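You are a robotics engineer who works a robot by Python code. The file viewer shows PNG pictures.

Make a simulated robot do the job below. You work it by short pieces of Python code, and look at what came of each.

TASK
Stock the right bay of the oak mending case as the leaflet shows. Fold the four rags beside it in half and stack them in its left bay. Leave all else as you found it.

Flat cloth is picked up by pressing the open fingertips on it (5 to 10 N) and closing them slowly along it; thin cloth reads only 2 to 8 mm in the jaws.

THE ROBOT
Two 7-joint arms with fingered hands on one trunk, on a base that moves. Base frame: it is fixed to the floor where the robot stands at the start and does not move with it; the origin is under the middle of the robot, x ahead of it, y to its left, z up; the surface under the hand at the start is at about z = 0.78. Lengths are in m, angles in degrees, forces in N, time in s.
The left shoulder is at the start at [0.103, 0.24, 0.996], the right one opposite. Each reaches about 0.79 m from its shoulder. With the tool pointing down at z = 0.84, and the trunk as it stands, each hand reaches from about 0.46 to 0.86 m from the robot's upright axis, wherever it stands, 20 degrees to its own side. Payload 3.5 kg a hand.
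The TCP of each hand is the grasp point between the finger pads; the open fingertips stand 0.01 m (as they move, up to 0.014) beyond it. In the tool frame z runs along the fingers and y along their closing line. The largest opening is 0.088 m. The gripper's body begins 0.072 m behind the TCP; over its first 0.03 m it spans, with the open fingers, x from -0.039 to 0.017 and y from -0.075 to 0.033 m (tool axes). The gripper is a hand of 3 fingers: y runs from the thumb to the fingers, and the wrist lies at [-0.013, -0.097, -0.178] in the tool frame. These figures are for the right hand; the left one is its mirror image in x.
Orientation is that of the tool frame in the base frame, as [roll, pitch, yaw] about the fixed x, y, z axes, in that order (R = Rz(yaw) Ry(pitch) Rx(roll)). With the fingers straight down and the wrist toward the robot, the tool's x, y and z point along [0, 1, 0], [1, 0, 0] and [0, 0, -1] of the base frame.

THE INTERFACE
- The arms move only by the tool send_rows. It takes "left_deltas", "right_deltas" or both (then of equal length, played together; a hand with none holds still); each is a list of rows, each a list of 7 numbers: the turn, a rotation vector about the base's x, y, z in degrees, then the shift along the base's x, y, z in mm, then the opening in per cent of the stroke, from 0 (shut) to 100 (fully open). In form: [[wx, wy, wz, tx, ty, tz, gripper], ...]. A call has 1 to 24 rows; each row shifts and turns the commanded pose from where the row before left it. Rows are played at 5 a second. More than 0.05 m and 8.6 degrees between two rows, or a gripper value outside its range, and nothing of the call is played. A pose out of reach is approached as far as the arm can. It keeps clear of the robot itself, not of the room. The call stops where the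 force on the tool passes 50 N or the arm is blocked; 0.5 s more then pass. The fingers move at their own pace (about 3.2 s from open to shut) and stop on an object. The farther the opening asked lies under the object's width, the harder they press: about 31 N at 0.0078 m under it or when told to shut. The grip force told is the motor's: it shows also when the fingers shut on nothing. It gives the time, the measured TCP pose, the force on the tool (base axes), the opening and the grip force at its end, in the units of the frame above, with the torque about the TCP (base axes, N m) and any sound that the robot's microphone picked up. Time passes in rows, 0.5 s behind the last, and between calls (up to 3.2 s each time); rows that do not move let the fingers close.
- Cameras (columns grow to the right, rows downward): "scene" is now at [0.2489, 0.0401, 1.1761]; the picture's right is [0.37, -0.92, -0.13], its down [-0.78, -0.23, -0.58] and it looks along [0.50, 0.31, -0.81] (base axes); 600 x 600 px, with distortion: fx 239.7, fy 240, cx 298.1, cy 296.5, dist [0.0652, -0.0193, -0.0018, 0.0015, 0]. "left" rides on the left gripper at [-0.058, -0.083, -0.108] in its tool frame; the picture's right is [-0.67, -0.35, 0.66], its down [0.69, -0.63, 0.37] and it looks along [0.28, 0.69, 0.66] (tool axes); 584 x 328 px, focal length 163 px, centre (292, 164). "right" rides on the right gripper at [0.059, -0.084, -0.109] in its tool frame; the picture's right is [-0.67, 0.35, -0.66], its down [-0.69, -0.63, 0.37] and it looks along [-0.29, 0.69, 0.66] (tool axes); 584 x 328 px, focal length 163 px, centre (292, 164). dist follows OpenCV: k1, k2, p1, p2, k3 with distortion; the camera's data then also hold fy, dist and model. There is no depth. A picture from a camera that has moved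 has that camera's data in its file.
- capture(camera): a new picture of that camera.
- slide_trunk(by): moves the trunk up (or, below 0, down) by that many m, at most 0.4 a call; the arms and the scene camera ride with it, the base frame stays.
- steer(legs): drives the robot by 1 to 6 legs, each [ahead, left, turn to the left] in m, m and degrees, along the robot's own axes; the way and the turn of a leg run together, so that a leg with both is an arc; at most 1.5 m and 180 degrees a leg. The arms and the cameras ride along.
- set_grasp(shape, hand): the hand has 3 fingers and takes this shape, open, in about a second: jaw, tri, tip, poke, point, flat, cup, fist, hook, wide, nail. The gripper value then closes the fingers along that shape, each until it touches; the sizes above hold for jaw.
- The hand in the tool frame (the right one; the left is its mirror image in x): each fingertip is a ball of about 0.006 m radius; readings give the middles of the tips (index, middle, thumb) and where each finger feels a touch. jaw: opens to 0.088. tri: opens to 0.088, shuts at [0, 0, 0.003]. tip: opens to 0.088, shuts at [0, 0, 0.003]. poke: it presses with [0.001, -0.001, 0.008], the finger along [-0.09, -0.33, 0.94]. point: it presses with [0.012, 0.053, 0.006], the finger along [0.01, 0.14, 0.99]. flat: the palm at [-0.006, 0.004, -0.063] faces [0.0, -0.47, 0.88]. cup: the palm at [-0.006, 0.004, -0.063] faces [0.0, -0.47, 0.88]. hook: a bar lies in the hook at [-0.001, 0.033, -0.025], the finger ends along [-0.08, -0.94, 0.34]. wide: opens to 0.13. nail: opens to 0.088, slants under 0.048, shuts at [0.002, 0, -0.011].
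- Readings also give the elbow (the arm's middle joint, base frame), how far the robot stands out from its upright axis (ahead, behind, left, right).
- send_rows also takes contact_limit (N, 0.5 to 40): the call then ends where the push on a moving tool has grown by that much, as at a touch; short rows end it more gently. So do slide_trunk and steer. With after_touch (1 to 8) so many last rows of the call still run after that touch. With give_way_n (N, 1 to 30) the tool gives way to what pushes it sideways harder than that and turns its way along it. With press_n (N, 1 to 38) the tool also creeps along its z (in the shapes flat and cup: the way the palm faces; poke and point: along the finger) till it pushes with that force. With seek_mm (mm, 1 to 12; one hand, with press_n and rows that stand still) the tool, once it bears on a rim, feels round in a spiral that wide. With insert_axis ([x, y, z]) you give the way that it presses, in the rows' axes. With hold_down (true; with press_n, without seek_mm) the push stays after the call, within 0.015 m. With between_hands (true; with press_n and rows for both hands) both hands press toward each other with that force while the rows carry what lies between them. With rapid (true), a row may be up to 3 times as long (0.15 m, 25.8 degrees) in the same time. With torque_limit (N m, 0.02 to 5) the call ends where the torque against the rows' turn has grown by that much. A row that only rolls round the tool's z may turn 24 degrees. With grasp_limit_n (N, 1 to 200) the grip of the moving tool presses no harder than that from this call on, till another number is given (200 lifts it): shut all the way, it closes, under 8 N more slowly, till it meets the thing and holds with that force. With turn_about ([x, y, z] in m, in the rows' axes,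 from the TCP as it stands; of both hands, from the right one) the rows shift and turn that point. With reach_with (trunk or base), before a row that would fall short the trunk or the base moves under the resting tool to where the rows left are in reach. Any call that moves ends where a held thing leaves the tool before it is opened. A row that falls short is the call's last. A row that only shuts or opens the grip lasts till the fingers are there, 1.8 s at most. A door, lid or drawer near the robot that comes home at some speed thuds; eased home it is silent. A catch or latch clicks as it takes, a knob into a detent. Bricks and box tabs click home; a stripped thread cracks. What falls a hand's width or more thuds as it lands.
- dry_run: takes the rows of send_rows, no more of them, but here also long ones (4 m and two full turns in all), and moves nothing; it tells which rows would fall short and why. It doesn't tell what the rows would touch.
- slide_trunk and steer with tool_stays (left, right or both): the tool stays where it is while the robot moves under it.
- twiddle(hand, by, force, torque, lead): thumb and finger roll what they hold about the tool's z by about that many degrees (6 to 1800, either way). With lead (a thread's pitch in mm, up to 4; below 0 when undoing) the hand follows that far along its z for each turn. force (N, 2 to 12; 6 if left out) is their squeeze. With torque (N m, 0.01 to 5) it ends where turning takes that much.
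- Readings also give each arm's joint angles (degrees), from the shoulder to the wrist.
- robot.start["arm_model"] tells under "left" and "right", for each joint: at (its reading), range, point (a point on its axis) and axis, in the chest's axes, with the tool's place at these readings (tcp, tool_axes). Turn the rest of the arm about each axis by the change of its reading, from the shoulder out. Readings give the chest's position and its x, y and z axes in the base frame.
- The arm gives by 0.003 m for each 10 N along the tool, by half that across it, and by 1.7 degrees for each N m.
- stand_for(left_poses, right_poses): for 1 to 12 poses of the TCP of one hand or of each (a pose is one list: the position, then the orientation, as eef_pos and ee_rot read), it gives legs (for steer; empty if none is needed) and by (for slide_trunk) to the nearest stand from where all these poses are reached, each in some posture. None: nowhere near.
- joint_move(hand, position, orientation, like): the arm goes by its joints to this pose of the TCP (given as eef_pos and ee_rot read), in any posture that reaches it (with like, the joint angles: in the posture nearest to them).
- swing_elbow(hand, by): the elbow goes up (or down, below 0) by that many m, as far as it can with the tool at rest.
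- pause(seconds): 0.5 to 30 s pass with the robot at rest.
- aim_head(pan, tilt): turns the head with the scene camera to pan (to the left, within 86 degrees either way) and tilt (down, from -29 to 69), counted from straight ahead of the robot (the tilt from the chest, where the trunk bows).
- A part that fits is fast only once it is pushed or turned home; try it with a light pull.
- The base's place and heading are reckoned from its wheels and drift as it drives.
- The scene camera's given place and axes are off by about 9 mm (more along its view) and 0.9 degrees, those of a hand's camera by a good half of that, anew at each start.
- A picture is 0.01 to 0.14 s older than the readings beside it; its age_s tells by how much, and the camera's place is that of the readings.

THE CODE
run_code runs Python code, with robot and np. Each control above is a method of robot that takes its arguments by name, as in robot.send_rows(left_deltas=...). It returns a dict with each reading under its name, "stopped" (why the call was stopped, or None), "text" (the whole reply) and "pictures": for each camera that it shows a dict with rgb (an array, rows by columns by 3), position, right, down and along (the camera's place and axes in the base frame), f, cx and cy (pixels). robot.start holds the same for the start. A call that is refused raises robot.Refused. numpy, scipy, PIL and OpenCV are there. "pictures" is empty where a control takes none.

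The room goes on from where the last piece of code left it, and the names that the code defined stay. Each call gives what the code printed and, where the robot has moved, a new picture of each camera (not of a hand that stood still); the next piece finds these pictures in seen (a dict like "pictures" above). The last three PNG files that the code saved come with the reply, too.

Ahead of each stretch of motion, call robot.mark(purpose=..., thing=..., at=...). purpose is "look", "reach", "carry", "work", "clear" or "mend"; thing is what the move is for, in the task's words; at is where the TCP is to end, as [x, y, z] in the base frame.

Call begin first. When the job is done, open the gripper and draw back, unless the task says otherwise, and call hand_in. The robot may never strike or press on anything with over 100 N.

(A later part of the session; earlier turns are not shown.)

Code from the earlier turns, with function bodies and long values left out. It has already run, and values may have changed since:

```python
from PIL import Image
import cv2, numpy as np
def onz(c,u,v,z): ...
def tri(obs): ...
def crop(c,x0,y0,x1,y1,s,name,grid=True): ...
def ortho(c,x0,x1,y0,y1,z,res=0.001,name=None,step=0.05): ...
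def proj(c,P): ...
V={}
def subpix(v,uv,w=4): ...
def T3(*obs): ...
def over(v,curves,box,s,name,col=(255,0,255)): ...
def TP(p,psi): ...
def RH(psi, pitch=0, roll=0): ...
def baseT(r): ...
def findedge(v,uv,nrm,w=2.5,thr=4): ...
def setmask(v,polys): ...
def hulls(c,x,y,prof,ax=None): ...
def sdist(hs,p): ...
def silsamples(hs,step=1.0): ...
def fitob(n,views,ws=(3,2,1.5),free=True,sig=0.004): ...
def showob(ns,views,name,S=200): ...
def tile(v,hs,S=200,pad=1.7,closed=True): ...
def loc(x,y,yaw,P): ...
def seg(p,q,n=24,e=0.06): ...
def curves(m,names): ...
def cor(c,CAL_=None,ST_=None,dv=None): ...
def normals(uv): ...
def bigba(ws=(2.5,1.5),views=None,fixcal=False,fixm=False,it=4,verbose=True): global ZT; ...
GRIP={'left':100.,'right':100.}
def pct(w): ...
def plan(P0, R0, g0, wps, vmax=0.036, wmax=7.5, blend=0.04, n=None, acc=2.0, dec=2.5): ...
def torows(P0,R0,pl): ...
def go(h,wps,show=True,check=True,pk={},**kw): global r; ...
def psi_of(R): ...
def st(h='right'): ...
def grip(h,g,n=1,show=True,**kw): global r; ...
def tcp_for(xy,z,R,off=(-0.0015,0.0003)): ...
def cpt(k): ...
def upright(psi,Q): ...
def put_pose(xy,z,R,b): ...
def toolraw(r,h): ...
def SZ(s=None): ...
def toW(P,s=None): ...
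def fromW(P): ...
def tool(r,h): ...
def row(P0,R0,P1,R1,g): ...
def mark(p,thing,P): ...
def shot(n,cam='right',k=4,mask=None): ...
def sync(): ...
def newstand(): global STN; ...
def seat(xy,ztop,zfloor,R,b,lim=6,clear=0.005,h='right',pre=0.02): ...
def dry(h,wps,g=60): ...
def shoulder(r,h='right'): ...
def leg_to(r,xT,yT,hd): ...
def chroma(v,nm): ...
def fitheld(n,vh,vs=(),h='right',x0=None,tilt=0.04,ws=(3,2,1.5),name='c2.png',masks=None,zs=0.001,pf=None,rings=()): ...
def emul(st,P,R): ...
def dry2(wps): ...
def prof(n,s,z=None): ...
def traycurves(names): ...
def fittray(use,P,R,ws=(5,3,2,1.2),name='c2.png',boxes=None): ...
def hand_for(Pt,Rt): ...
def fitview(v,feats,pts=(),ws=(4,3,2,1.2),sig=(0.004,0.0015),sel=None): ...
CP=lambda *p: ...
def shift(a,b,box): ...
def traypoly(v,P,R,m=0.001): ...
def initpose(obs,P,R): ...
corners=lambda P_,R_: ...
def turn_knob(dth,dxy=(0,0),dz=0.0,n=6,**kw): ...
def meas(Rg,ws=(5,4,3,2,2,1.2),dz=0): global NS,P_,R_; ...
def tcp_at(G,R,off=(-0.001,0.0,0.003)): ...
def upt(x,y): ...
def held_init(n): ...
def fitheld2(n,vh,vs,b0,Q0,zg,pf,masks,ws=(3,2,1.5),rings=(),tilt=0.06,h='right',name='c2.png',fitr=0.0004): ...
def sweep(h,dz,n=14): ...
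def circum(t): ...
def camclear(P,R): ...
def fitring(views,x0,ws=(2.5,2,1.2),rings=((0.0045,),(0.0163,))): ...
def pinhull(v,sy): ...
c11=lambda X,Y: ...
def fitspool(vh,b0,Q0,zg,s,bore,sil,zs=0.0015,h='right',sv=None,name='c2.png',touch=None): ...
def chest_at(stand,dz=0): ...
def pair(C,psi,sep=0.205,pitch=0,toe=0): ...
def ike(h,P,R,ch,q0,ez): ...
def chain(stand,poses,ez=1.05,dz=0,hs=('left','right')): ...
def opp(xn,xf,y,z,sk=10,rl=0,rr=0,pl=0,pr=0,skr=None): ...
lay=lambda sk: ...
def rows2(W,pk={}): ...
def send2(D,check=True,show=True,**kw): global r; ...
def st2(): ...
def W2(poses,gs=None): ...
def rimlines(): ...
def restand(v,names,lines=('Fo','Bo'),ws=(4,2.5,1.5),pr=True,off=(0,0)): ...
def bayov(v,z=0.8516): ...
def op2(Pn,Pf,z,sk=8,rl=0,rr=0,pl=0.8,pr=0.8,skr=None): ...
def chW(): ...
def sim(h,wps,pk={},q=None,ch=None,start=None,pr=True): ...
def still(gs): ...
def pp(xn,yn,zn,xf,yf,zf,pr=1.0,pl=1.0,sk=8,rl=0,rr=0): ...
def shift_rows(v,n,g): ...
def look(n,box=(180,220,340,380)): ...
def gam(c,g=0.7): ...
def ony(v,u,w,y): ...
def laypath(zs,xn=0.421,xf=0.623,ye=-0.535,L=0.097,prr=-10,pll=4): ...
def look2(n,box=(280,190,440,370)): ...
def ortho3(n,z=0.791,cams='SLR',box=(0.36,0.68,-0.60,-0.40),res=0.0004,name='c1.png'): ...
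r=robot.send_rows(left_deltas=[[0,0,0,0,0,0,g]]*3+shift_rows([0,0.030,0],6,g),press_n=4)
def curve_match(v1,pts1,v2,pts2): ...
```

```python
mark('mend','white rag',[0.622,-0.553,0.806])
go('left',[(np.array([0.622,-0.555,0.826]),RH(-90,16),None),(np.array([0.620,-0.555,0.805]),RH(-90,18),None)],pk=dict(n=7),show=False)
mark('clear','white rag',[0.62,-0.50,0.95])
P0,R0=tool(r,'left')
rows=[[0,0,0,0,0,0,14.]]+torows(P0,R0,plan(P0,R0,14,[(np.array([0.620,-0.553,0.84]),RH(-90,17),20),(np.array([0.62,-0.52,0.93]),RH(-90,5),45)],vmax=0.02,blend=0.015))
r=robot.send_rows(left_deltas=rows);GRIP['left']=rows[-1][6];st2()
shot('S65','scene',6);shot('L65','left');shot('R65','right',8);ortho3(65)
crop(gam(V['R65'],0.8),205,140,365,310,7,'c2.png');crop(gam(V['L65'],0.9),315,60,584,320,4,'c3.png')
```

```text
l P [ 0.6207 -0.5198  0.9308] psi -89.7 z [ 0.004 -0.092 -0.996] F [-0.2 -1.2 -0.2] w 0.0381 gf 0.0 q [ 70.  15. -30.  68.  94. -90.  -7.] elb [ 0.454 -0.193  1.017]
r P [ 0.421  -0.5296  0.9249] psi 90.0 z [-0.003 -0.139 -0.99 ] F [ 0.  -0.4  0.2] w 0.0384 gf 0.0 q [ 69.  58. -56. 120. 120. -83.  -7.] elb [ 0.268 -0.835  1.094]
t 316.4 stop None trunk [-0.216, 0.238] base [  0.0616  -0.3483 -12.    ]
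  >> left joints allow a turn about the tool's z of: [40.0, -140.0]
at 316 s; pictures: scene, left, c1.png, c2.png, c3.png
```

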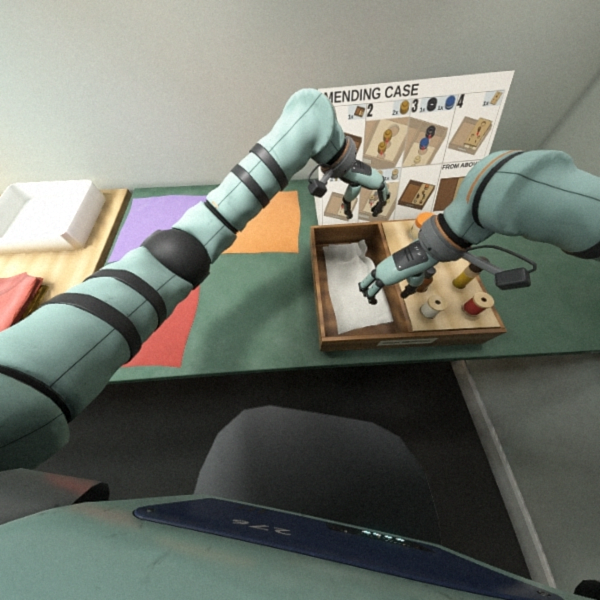

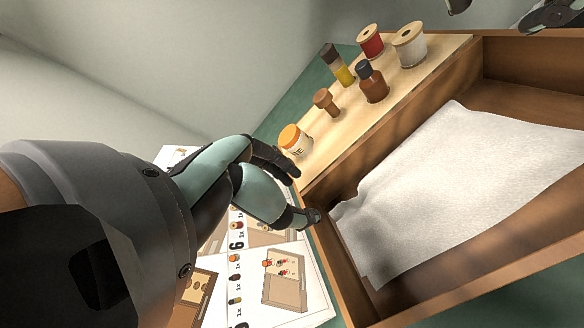

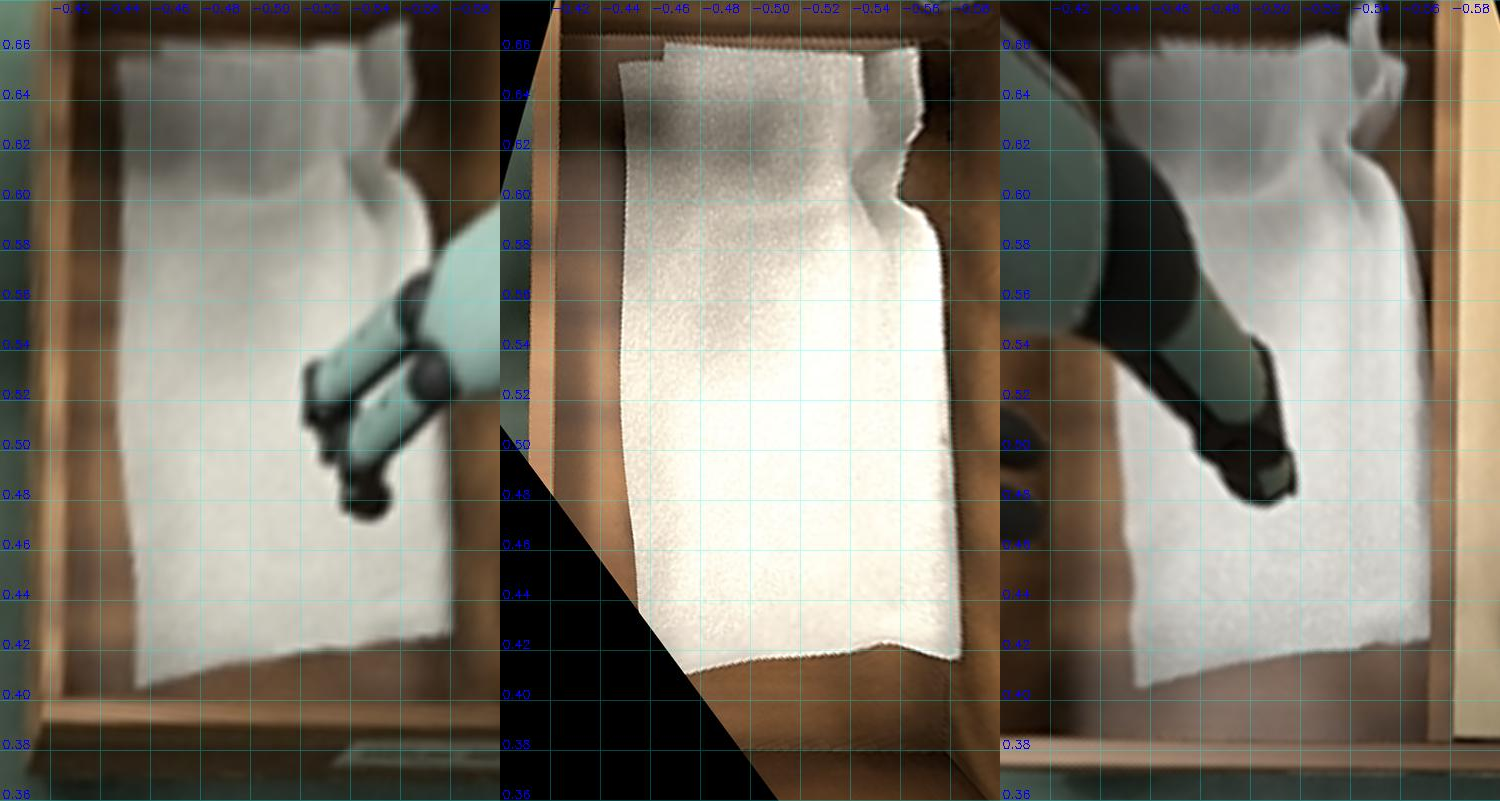

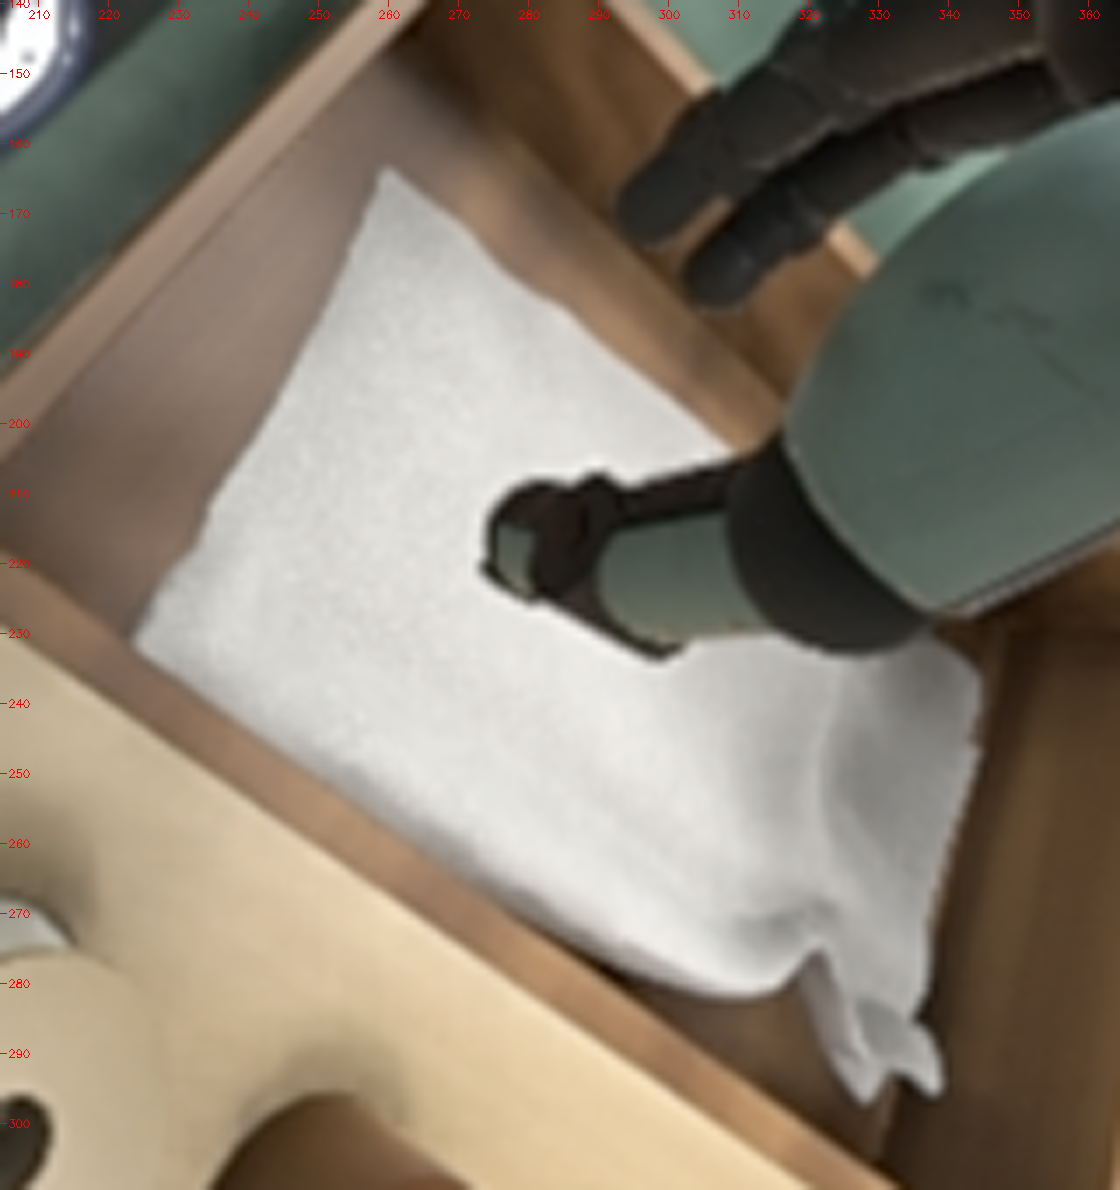

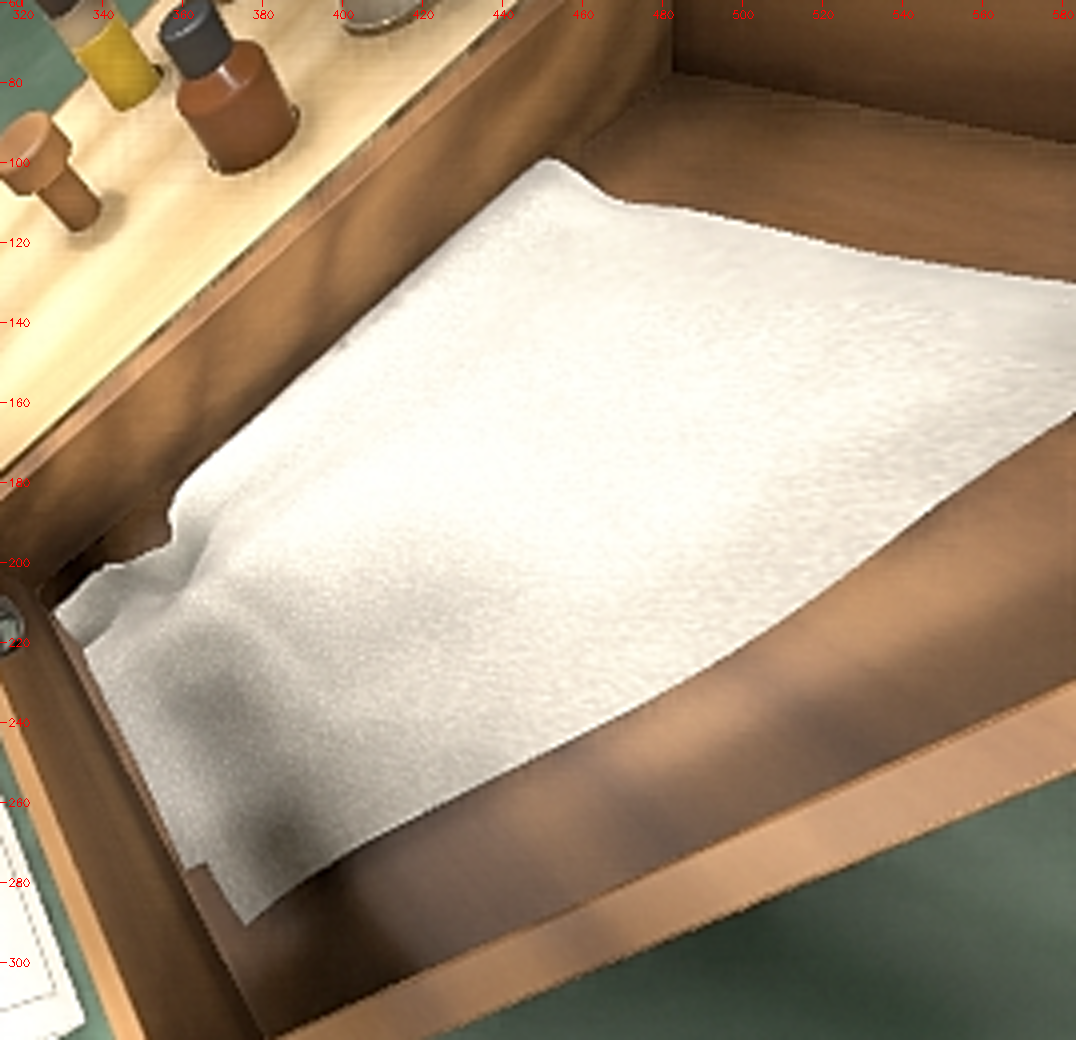

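```python
mark('reach','orange rag',[0.681,-0.257,0.791])
Rl=RH(-92,1.5)
go('left',[(np.array([0.66,-0.36,0.92]),RH(-91,3),80),(np.array([0.681,-0.26,0.85]),Rl,100),(np.array([0.681,-0.257,0.793]),Rl,100)],pk=dict(vmax=0.034,blend=0.05))
print(r['left_fingertips'])
P0,R0=tool(r,'left')
pl=plan(P0,R0,100,[(P0+[-0.235,-0.006,0],RH(-90,1.5),100)],vmax=0.02,acc=3,dec=3)
rows=[[0,0,0,0,0,0,100.]]*3+torows(P0,R0,pl);print(len(rows))
print(robot.dry_run(left_deltas=rows)['text'].split('\n')[0])
shot('L66','left');ortho(cor('L66'),0.60,0.80,-0.42,-0.11,0.782,0.0004,'c1.png',step=0.02)
```

```text
left t 320.1 stop None P [ 0.6813 -0.2567  0.7927] psi -92.0 z [-0.006 -0.024 -1.   ] F [-0.1 -1.   0.6] Tq [ 0.14  0.19 -0.02] w 0.0871 gf 0.0 
   q [51.1, 33.6, -18.6, 58.5, 106.9, -96.8, -41.4] elb [ 0.424 -0.059  0.972] trunk [-0.216, 0.238] base [  0.0616  -0.3484 -12.    ]
  >> left joints allow a turn about the tool's z of: [30.0, -200.0]
[[-0.0058, 0.0476, 0.0027], [0.0103, 0.0492, 0.0032], [0.0006, -0.0506, 0.0007]]
18
every row is in reach
at 320 s; pictures: scene, left, c1.png
```

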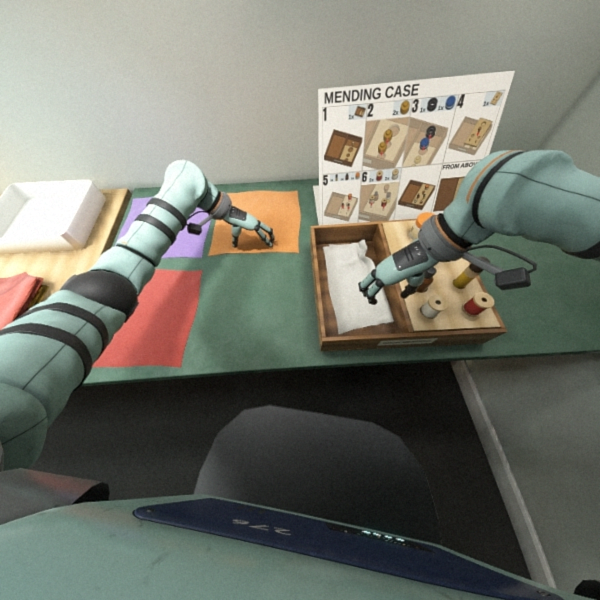

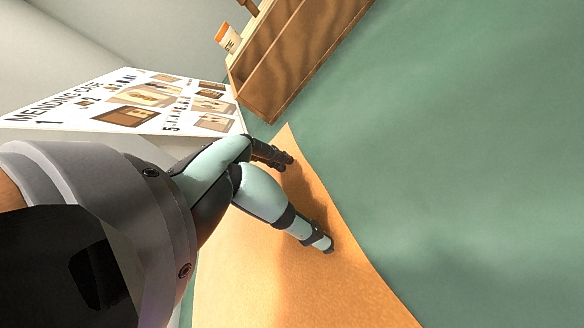

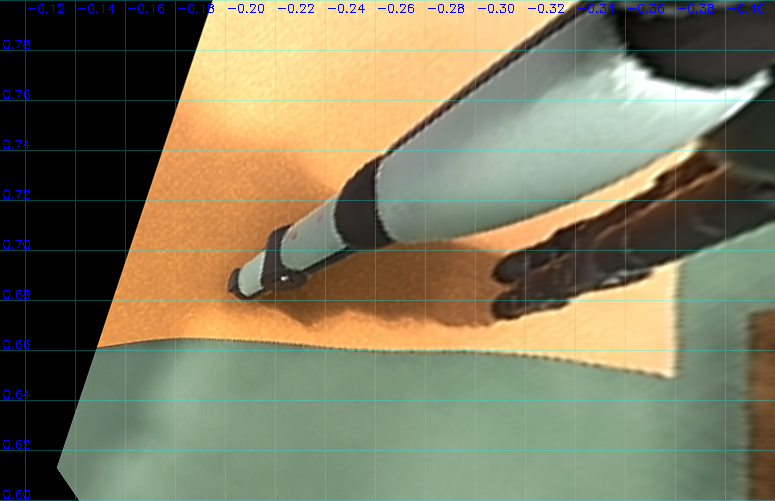

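```python
mark('carry','orange rag',P0+[-0.235,-0.006,0])
r=robot.send_rows(left_deltas=rows,press_n=5.5);st2()
shot('S67','scene');shot('L67','left');shot('R67','right')
ortho3(67,0.782,'SLR',(0.38,0.72,-0.42,-0.10),0.0006)
```

```text
l P [ 0.4475 -0.2631  0.7891] psi -90.4 z [ 0.007 -0.023 -1.   ] F [ 3.5 -0.9  8.7] w 0.0865 gf 0.0 q [ 15.  46. -21. 123.  93. -86. -12.] elb [0.276 0.056 0.919]
r P [ 0.4211 -0.5287  0.925 ] psi 90.0 z [-0.003 -0.141 -0.99 ] F [ 0.2 -0.3  0.6] w 0.0384 gf 0.2 q [ 69.  58. -56. 119. 120. -83.  -7.] elb [ 0.268 -0.834  1.094]
t 324.2 stop None trunk [-0.216, 0.238] base [  0.0616  -0.3484 -12.    ]
  >> left joints allow a turn about the tool's z of: [240.0, -120.0]
at 324 s; pictures: scene, left, c1.png
```

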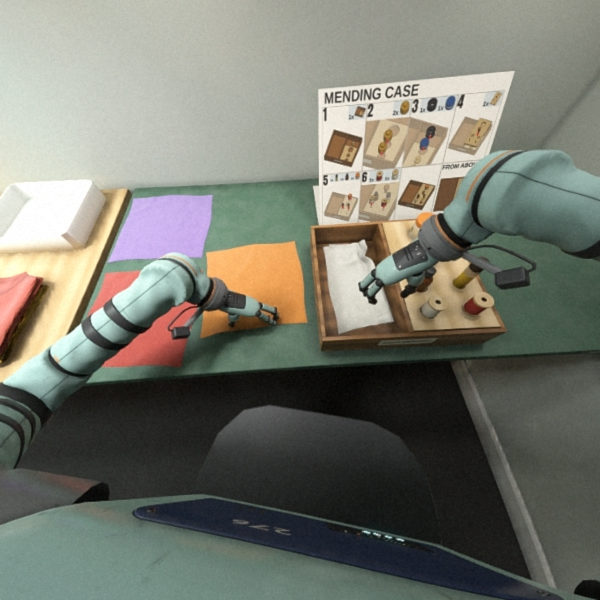

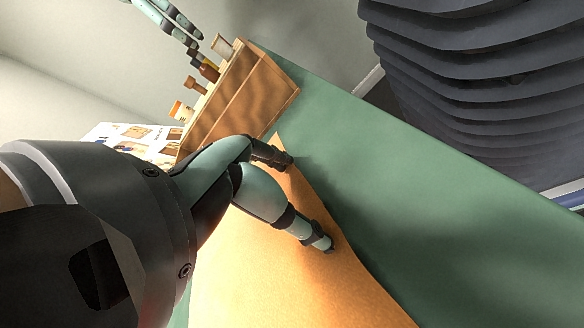

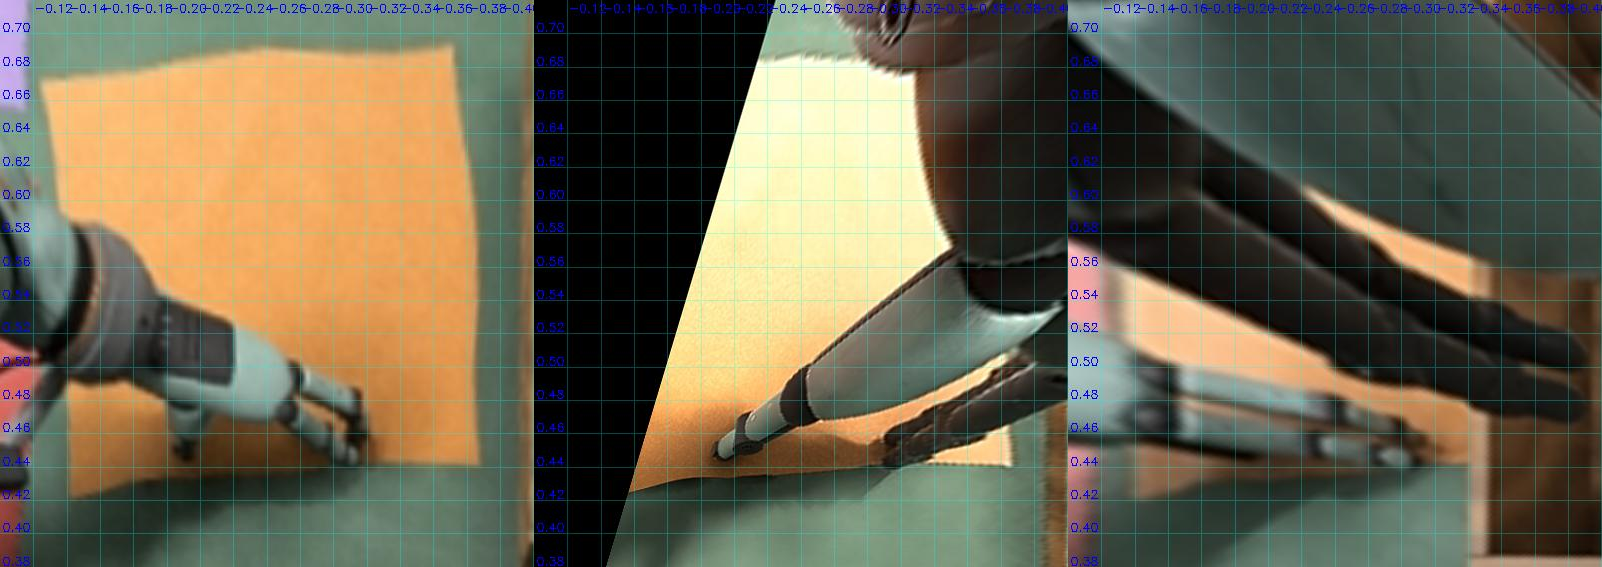

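```python
def corners(v,approx,z=0.782):
    c=cor(v);return [onz(c,*subpix(v,proj(c,np.array([x,y,z]))[0]),z) for x,y in approx]
CS=corners('S67',[(0.441,-0.387),(0.693,-0.371),(0.672,-0.124)]);CS=[np.array([0.421,-0.141,0.782])]+CS;print(np.round(CS,4))
def pinchpts(CS,inset=0.024,bulge=0.006):
    FL,FR,BR,BL=CS;n=(FL+FR)/2;f=(BL+BR)/2;d=(f-n)/np.linalg.norm(f-n)
    return n+d*(inset+bulge),f-d*(inset-bulge),np.degrees(np.arctan2(d[1],d[0]))
Pn,Pf,th=pinchpts(CS);print(Pn,Pf,th)
def pq(Pn,Pf,z,th,pr=1.7,pl=2.5):
    return {'left':(np.array([Pf[0],Pf[1],z]),RH(-90+th,pl)),'right':(np.array([Pn[0],Pn[1],z]),RH(90+th,pr))}
G1=76.
A=pq(Pn,Pf,0.793,th)
mark('reach','orange rag',A['right'][0])
P0,_=tool(r,'left')
W={'left':[(P0+[0.01,0,0.035],RH(-90,2),100),(A['left'][0]+[-0.01,0,0.04],A['left'][1],G1),(A['left'][0],A['left'][1],G1)],
   'right':[(np.array([0.43,-0.44,0.925]),RH(91,-4),55),(A['right'][0]+[0,-0.012,0.08],A['right'][1],G1),(A['right'][0],A['right'][1],G1)]}
D=rows2(W,dict(vmax=0.028,blend=0.035));n=len(D['left_deltas']);print(n)
o1=sim('left',W['left'],dict(n=n,vmax=0.028,blend=0.035));o2=sim('right',W['right'],dict(n=n,vmax=0.028,blend=0.035))
print([round(float(np.linalg.norm(a[0]-b[0])),3) for a,b in zip(o1,o2)])
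print(robot.dry_run(**D)['text'].split('\n')[0])
```

```text
[[ 0.421  -0.141   0.782 ]
 [ 0.4416 -0.387   0.782 ]
 [ 0.6924 -0.3711  0.782 ]
 [ 0.6707 -0.1203  0.782 ]]
[ 0.4612 -0.2618  0.782 ] [ 0.6636 -0.247   0.782 ] 4.186302060936556
15
l [ 0.455 -0.263  0.813] [ 18.  48. -20. 123.  97. -87. -10.] elb [0.291 0.058 0.93 ] wr [ 0.468 -0.161  0.988] 0.0000
l [ 0.509 -0.259  0.826] [ 25.  48. -19. 113. 103. -89. -12.] elb [0.324 0.046 0.941] wr [ 0.52  -0.155  1.001] 0.0000
l [ 0.572 -0.254  0.829] [ 33.  45. -19.  99. 106. -91. -18.] elb [0.357 0.024 0.95 ] wr [ 0.58  -0.149  1.003] 0.0000
l [ 0.634 -0.249  0.832] [ 42.  42. -19.  82. 108. -93. -25.] elb [ 0.391 -0.006  0.964] wr [ 0.64  -0.144  1.006] 0.0000
l [ 0.662 -0.247  0.798] [ 45.  38. -19.  69. 106. -91. -35.] elb [ 0.402 -0.032  0.96 ] wr [ 0.667 -0.142  0.972] 0.0000
l [ 0.664 -0.247  0.793] [ 45.  37. -19.  68. 105. -91. -36.] elb [ 0.402 -0.034  0.959] wr [ 0.669 -0.142  0.966] 0.0000
r [ 0.424 -0.496  0.925] [ 71.  53. -58. 117. 118. -82.  -4.] elb [ 0.289 -0.816  1.085] wr [ 0.438 -0.572  1.113] 0.0000
r [ 0.434 -0.419  0.918] [ 73.  40. -60. 112. 112. -79.   0.] elb [ 0.328 -0.763  1.065] wr [ 0.449 -0.505  1.101] 0.0000
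r [ 0.448 -0.344  0.895] [ 74.  27. -63. 101. 106. -76.  -1.] elb [ 0.353 -0.7    1.042] wr [ 0.466 -0.438  1.074] 0.0000
r [ 0.46  -0.279  0.864] [ 73.  14. -65.  88. 101. -72.  -7.] elb [ 0.359 -0.639  1.02 ] wr [ 0.48  -0.379  1.039] 0.0000
r [ 0.461 -0.263  0.8  ] [ 68.   9. -67.  79.  96. -67. -16.] elb [ 0.344 -0.616  0.986] wr [ 0.481 -0.364  0.974] 0.0000
r [ 0.461 -0.262  0.793] [ 67.   8. -67.  78.  95. -67. -16.] elb [ 0.342 -0.614  0.983] wr [ 0.481 -0.363  0.968] 0.0000
[0.288, 0.26, 0.235, 0.216, 0.199, 0.184, 0.173, 0.167, 0.166, 0.17, 0.18, 0.191, 0.199, 0.202, 0.203]
every row is in reach
at 324 s; pictures: scene
```

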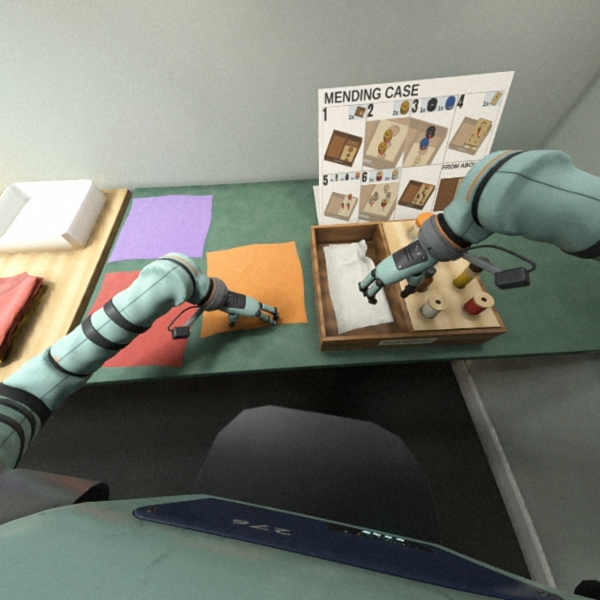

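```python
send2(D,show=False)
mark('work','orange rag',A['right'][0])
send2(still([G1]*5),check=False,press_n=9)
print(r['left_fingertips'],r['right_fingertips'])
send2(still([0,0]),check=False)
print(r['left_fingertips'],r['right_fingertips'])
look(68,(180,200,340,360))
ortho3(68,0.782,'S',(0.38,0.72,-0.42,-0.10),0.0004,'c1.png')
```

```text
l P [ 0.6618 -0.2463  0.7913] psi -85.8 z [-0.004 -0.044 -0.999] F [-1.4 -1.1  6.5] w 0.0667 gf 0.1 q [ 45.  38. -20.  70. 106. -90. -35.] elb [ 0.402 -0.029  0.959]
r P [ 0.4608 -0.2626  0.79  ] psi 94.2 z [ 0.002  0.025 -1.   ] F [-0.2  0.5  9.5] w 0.0663 gf 0.2 q [ 68.   9. -68.  79.  95. -66. -16.] elb [ 0.343 -0.615  0.984]
t 329.7 stop None trunk [-0.216, 0.238] base [  0.0616  -0.3484 -12.    ]
  >> left joints allow a turn about the tool's z of: [50.0, -130.0]
  >> right joints allow a turn about the tool's z of: [100.0, -60.0]
[[-0.005, 0.0391, 0.0041], [0.0092, 0.0394, 0.0022], [0.0006, -0.0408, 0.0019]] [[0.0043, 0.0396, 0.0046], [-0.0086, 0.0388, 0.0043], [-0.0008, -0.0411, 0.0026]]
l P [ 0.6619 -0.2457  0.7898] psi -85.9 z [-0.005 -0.051 -0.999] F [-1.  -0.8  1. ] w 0.0 gf 31.3 q [ 44.  38. -19.  70. 106. -90. -35.] elb [ 0.4   -0.029  0.958]
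r P [ 0.4606 -0.2612  0.7906] psi 94.2 z [-0.001  0.031 -1.   ] F [1.2 0.1 2.6] w 0.0 gf 30.8 q [ 67.   9. -68.  79.  95. -66. -16.] elb [ 0.343 -0.616  0.984]
t 333.7 stop stopped in row 1 (left hand): the held thing left the tool; the commanded pose is now the measured one trunk [-0.216, 0.238] base [  0.0616  -0.3484 -12.    ]
  >> left joints allow a turn about the tool's z of: [50.0, -130.0]
  >> right joints allow a turn about the tool's z of: [100.0, -60.0]
  >> stopped in row 1 (left hand): the held thing left the tool; the commanded pose is now the measured one
[[-0.0049, -0.0085, -0.0008], [0.0089, -0.0044, 0.0022], [0.0022, -0.0067, -0.0004]] [[0.0033, -0.0088, -0.001], [-0.0082, -0.009, -0.0005], [0.0001, -0.0157, 0.002]]
at 334 s; pictures: scene, right, left, c2.png, c3.png, c1.png
```

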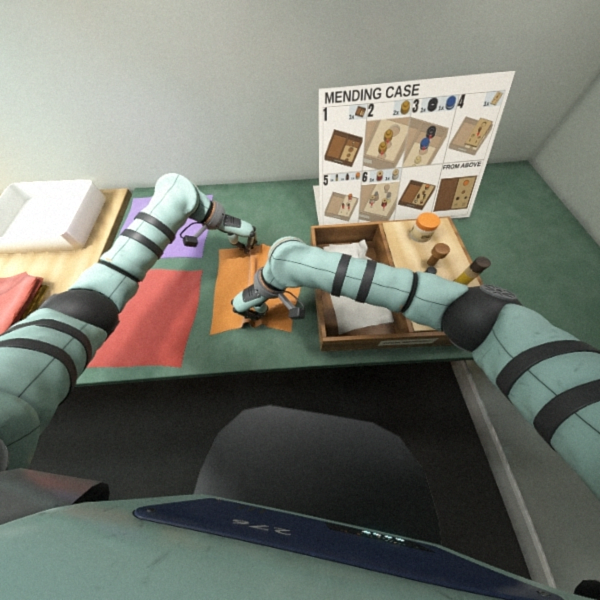

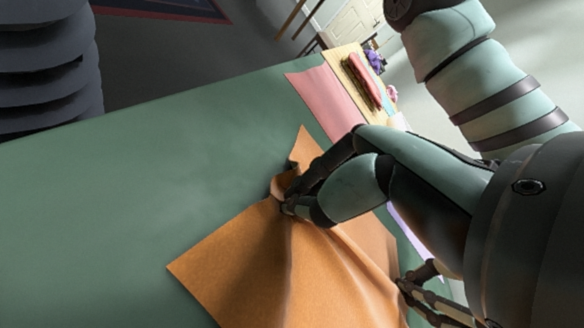

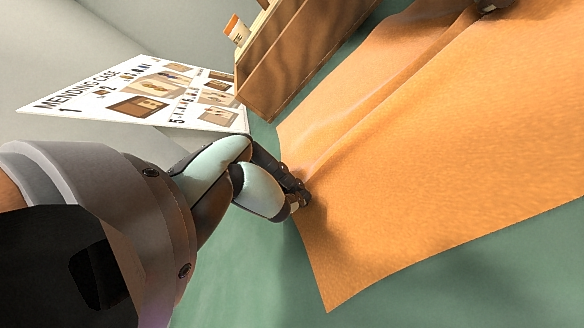

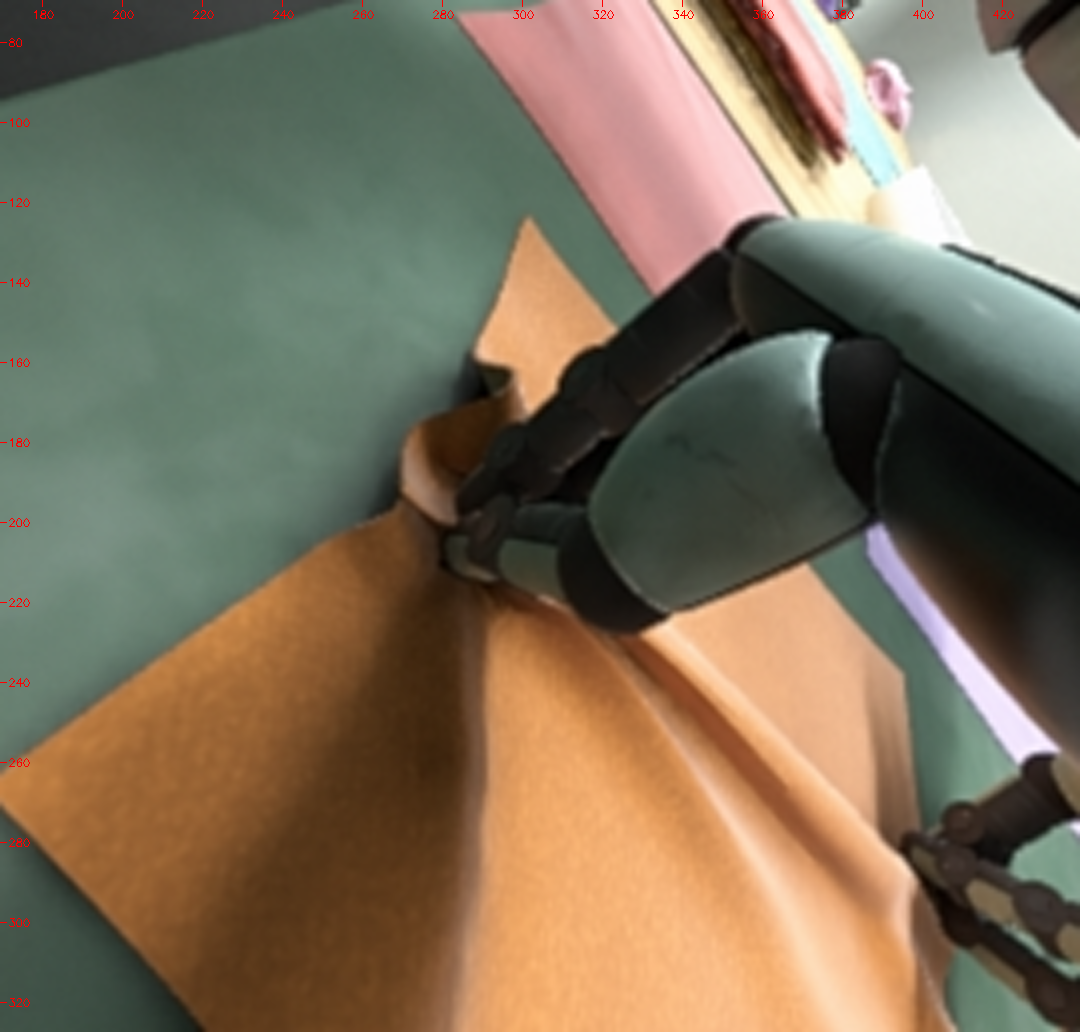

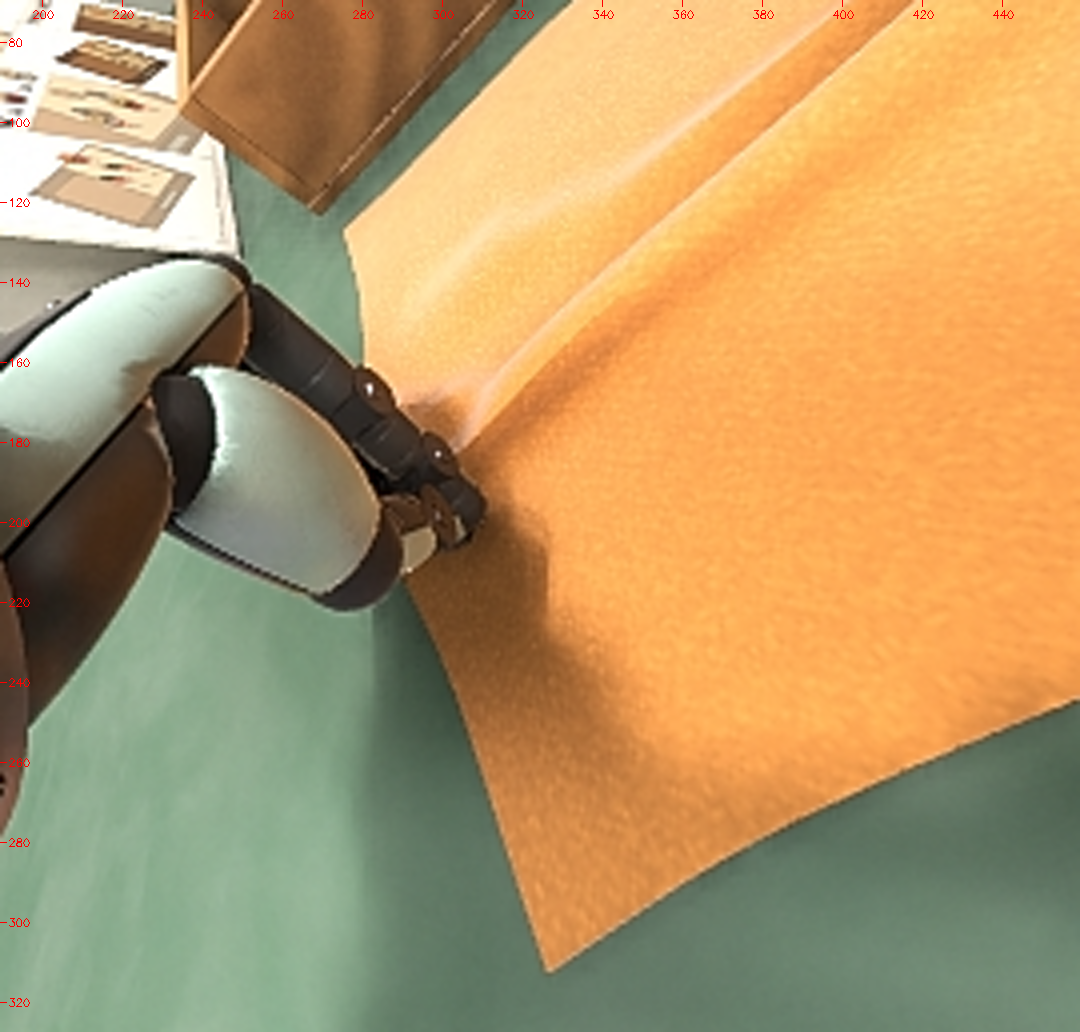

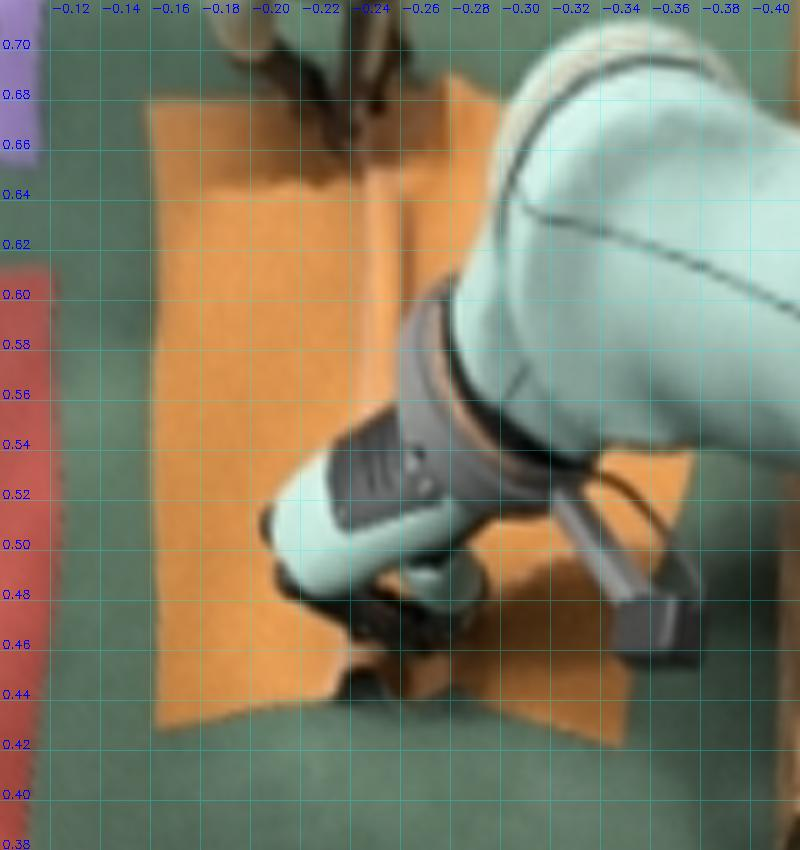

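```python
ims=[]
for v,box in(('R68',(0.40,0.56,-0.40,-0.13)),('L68',(0.56,0.72,-0.40,-0.13))):
    ortho(cor(v),*box,0.782,0.00025,'tmp.jpg',step=0.02);ims.append(np.array(Image.open('tmp.jpg')))
Image.fromarray(np.vstack(ims[::-1])).save('c1.png')
crop(gam(V['S68'],0.8),205,225,305,345,9,'c2.png')
crop(gam(V['R68'],0.7),250,140,430,328,6,'c3.png')
```

```text
at 334 s; pictures: c1.png, c2.png, c3.png
```

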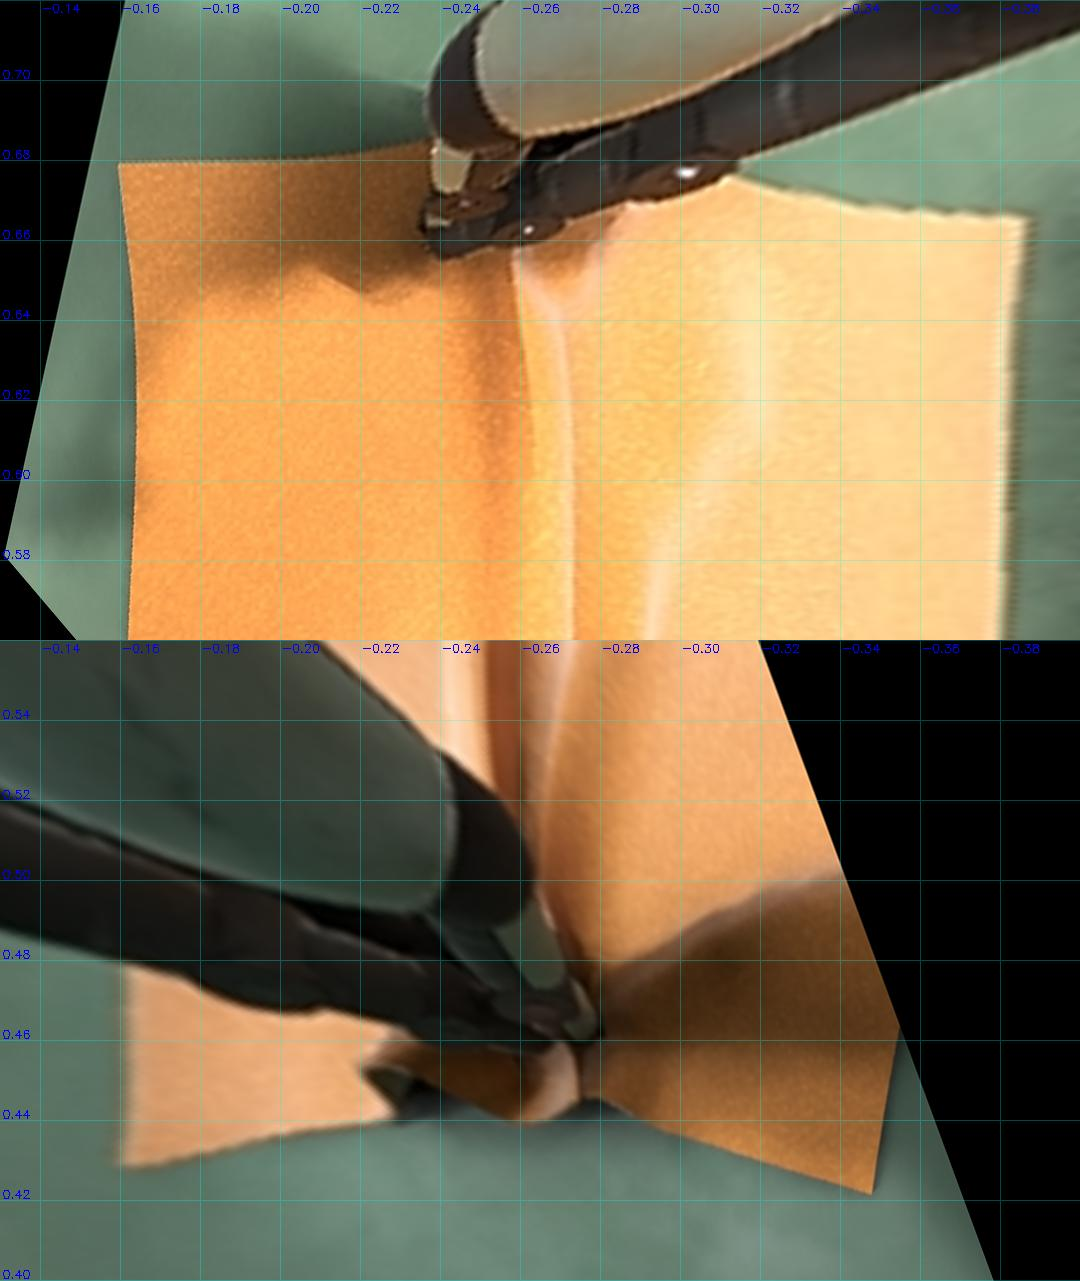

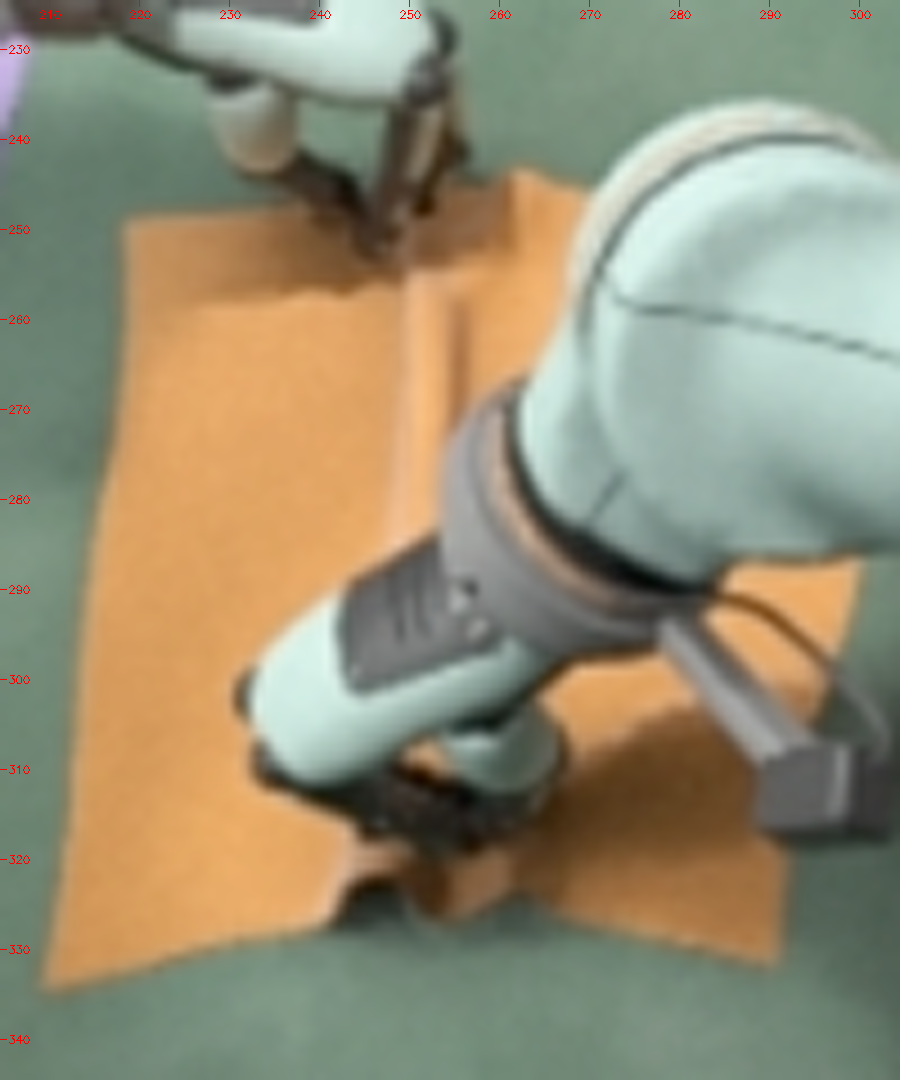

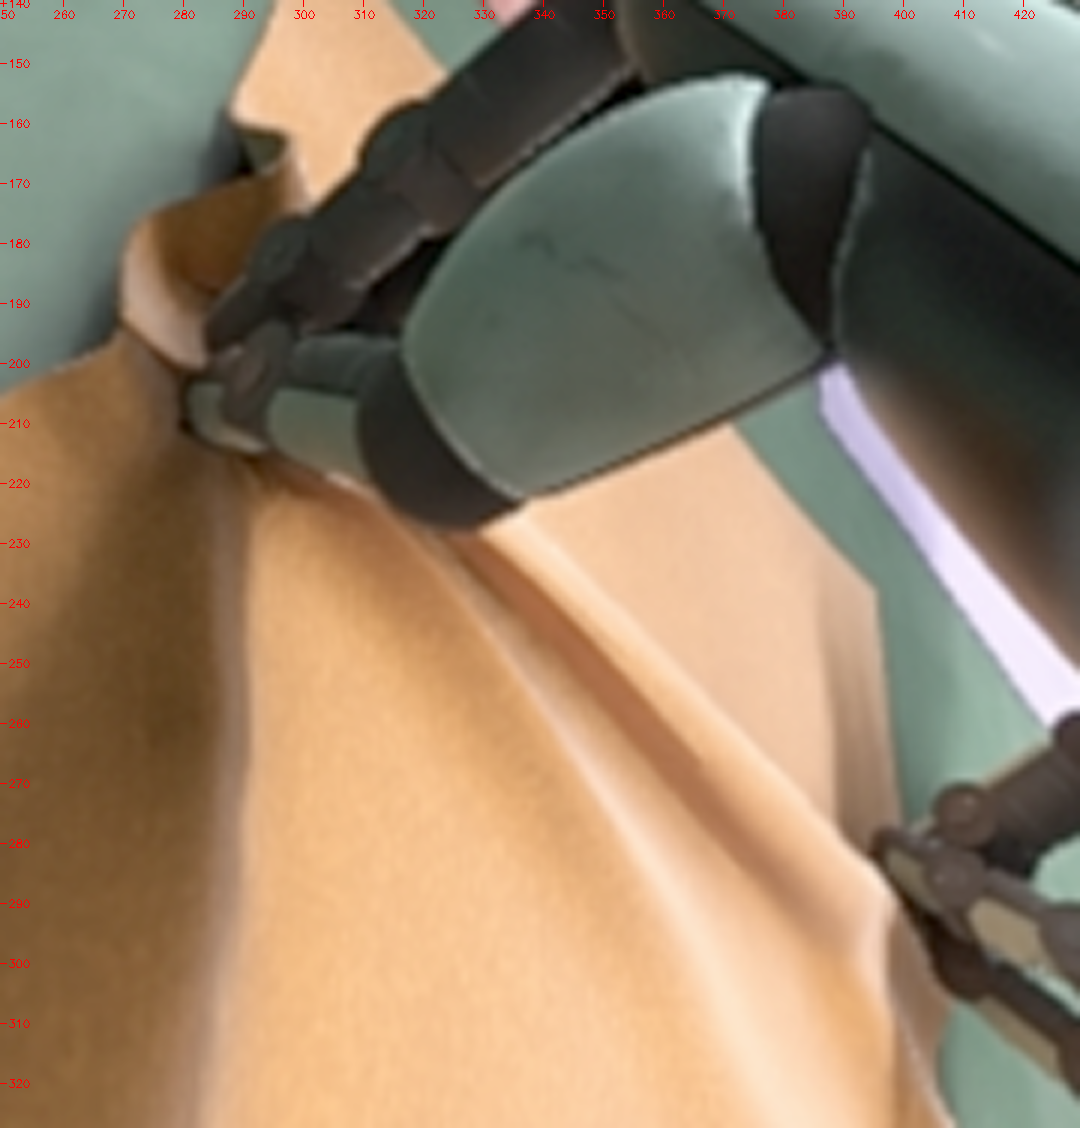

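```python
mark('mend','orange rag',[0.455,-0.322,0.792])
Pl,Rl=tool(r,'left');Pr,Rr=tool(r,'right')
W={'left':[(Pl+[0,0,0.028],RH(-88,3),100),(np.array([0.575,-0.232,0.818]),RH(-90,8),100),(np.array([0.57,-0.232,0.7975]),RH(-90,8),100)],
   'right':[(Pr+[0,0,0.028],RH(93,3),100),(np.array([0.452,-0.282,0.818]),RH(90,5),100),(np.array([0.450,-0.282,0.795]),RH(90,5),100)]}
D=rows2(W,dict(n=14,blend=0.012))
for k in D:
    for x in D[k]: x[6]=100.
    D[k]=[[0,0,0,0,0,0,100.]]*3+D[k]
print(robot.dry_run(**D)['text'].split('\n')[0])
send2(D)
shot('S69','scene');shot('L69','left');shot('R69','right');ortho3(69,0.782,'SLR',(0.38,0.72,-0.42,-0.10),0.0006)
```

```text
every row is in reach
l P [ 0.5702 -0.2323  0.7971] psi -89.9 z [ 0.004 -0.134 -0.991] F [ 0.6 -2.5  2.4] w 0.0831 gf 0.0 q [ 27.  44. -16.  95. 110. -87. -32.] elb [0.333 0.033 0.935]
r P [ 0.4503 -0.2826  0.7941] psi 90.0 z [-0.002  0.085 -0.996] F [ 0.6 -0.2  1.3] w 0.088 gf 0.1 q [ 64.  15. -68.  88.  90. -62. -11.] elb [ 0.331 -0.651  0.973]
t 338.8 stop None trunk [-0.216, 0.238] base [  0.0616  -0.3484 -12.    ]
  >> left joints allow a turn about the tool's z of: [210.0, -150.0]
  >> right joints allow a turn about the tool's z of: [100.0, -90.0]
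at 339 s; pictures: scene, right, left, c1.png
```

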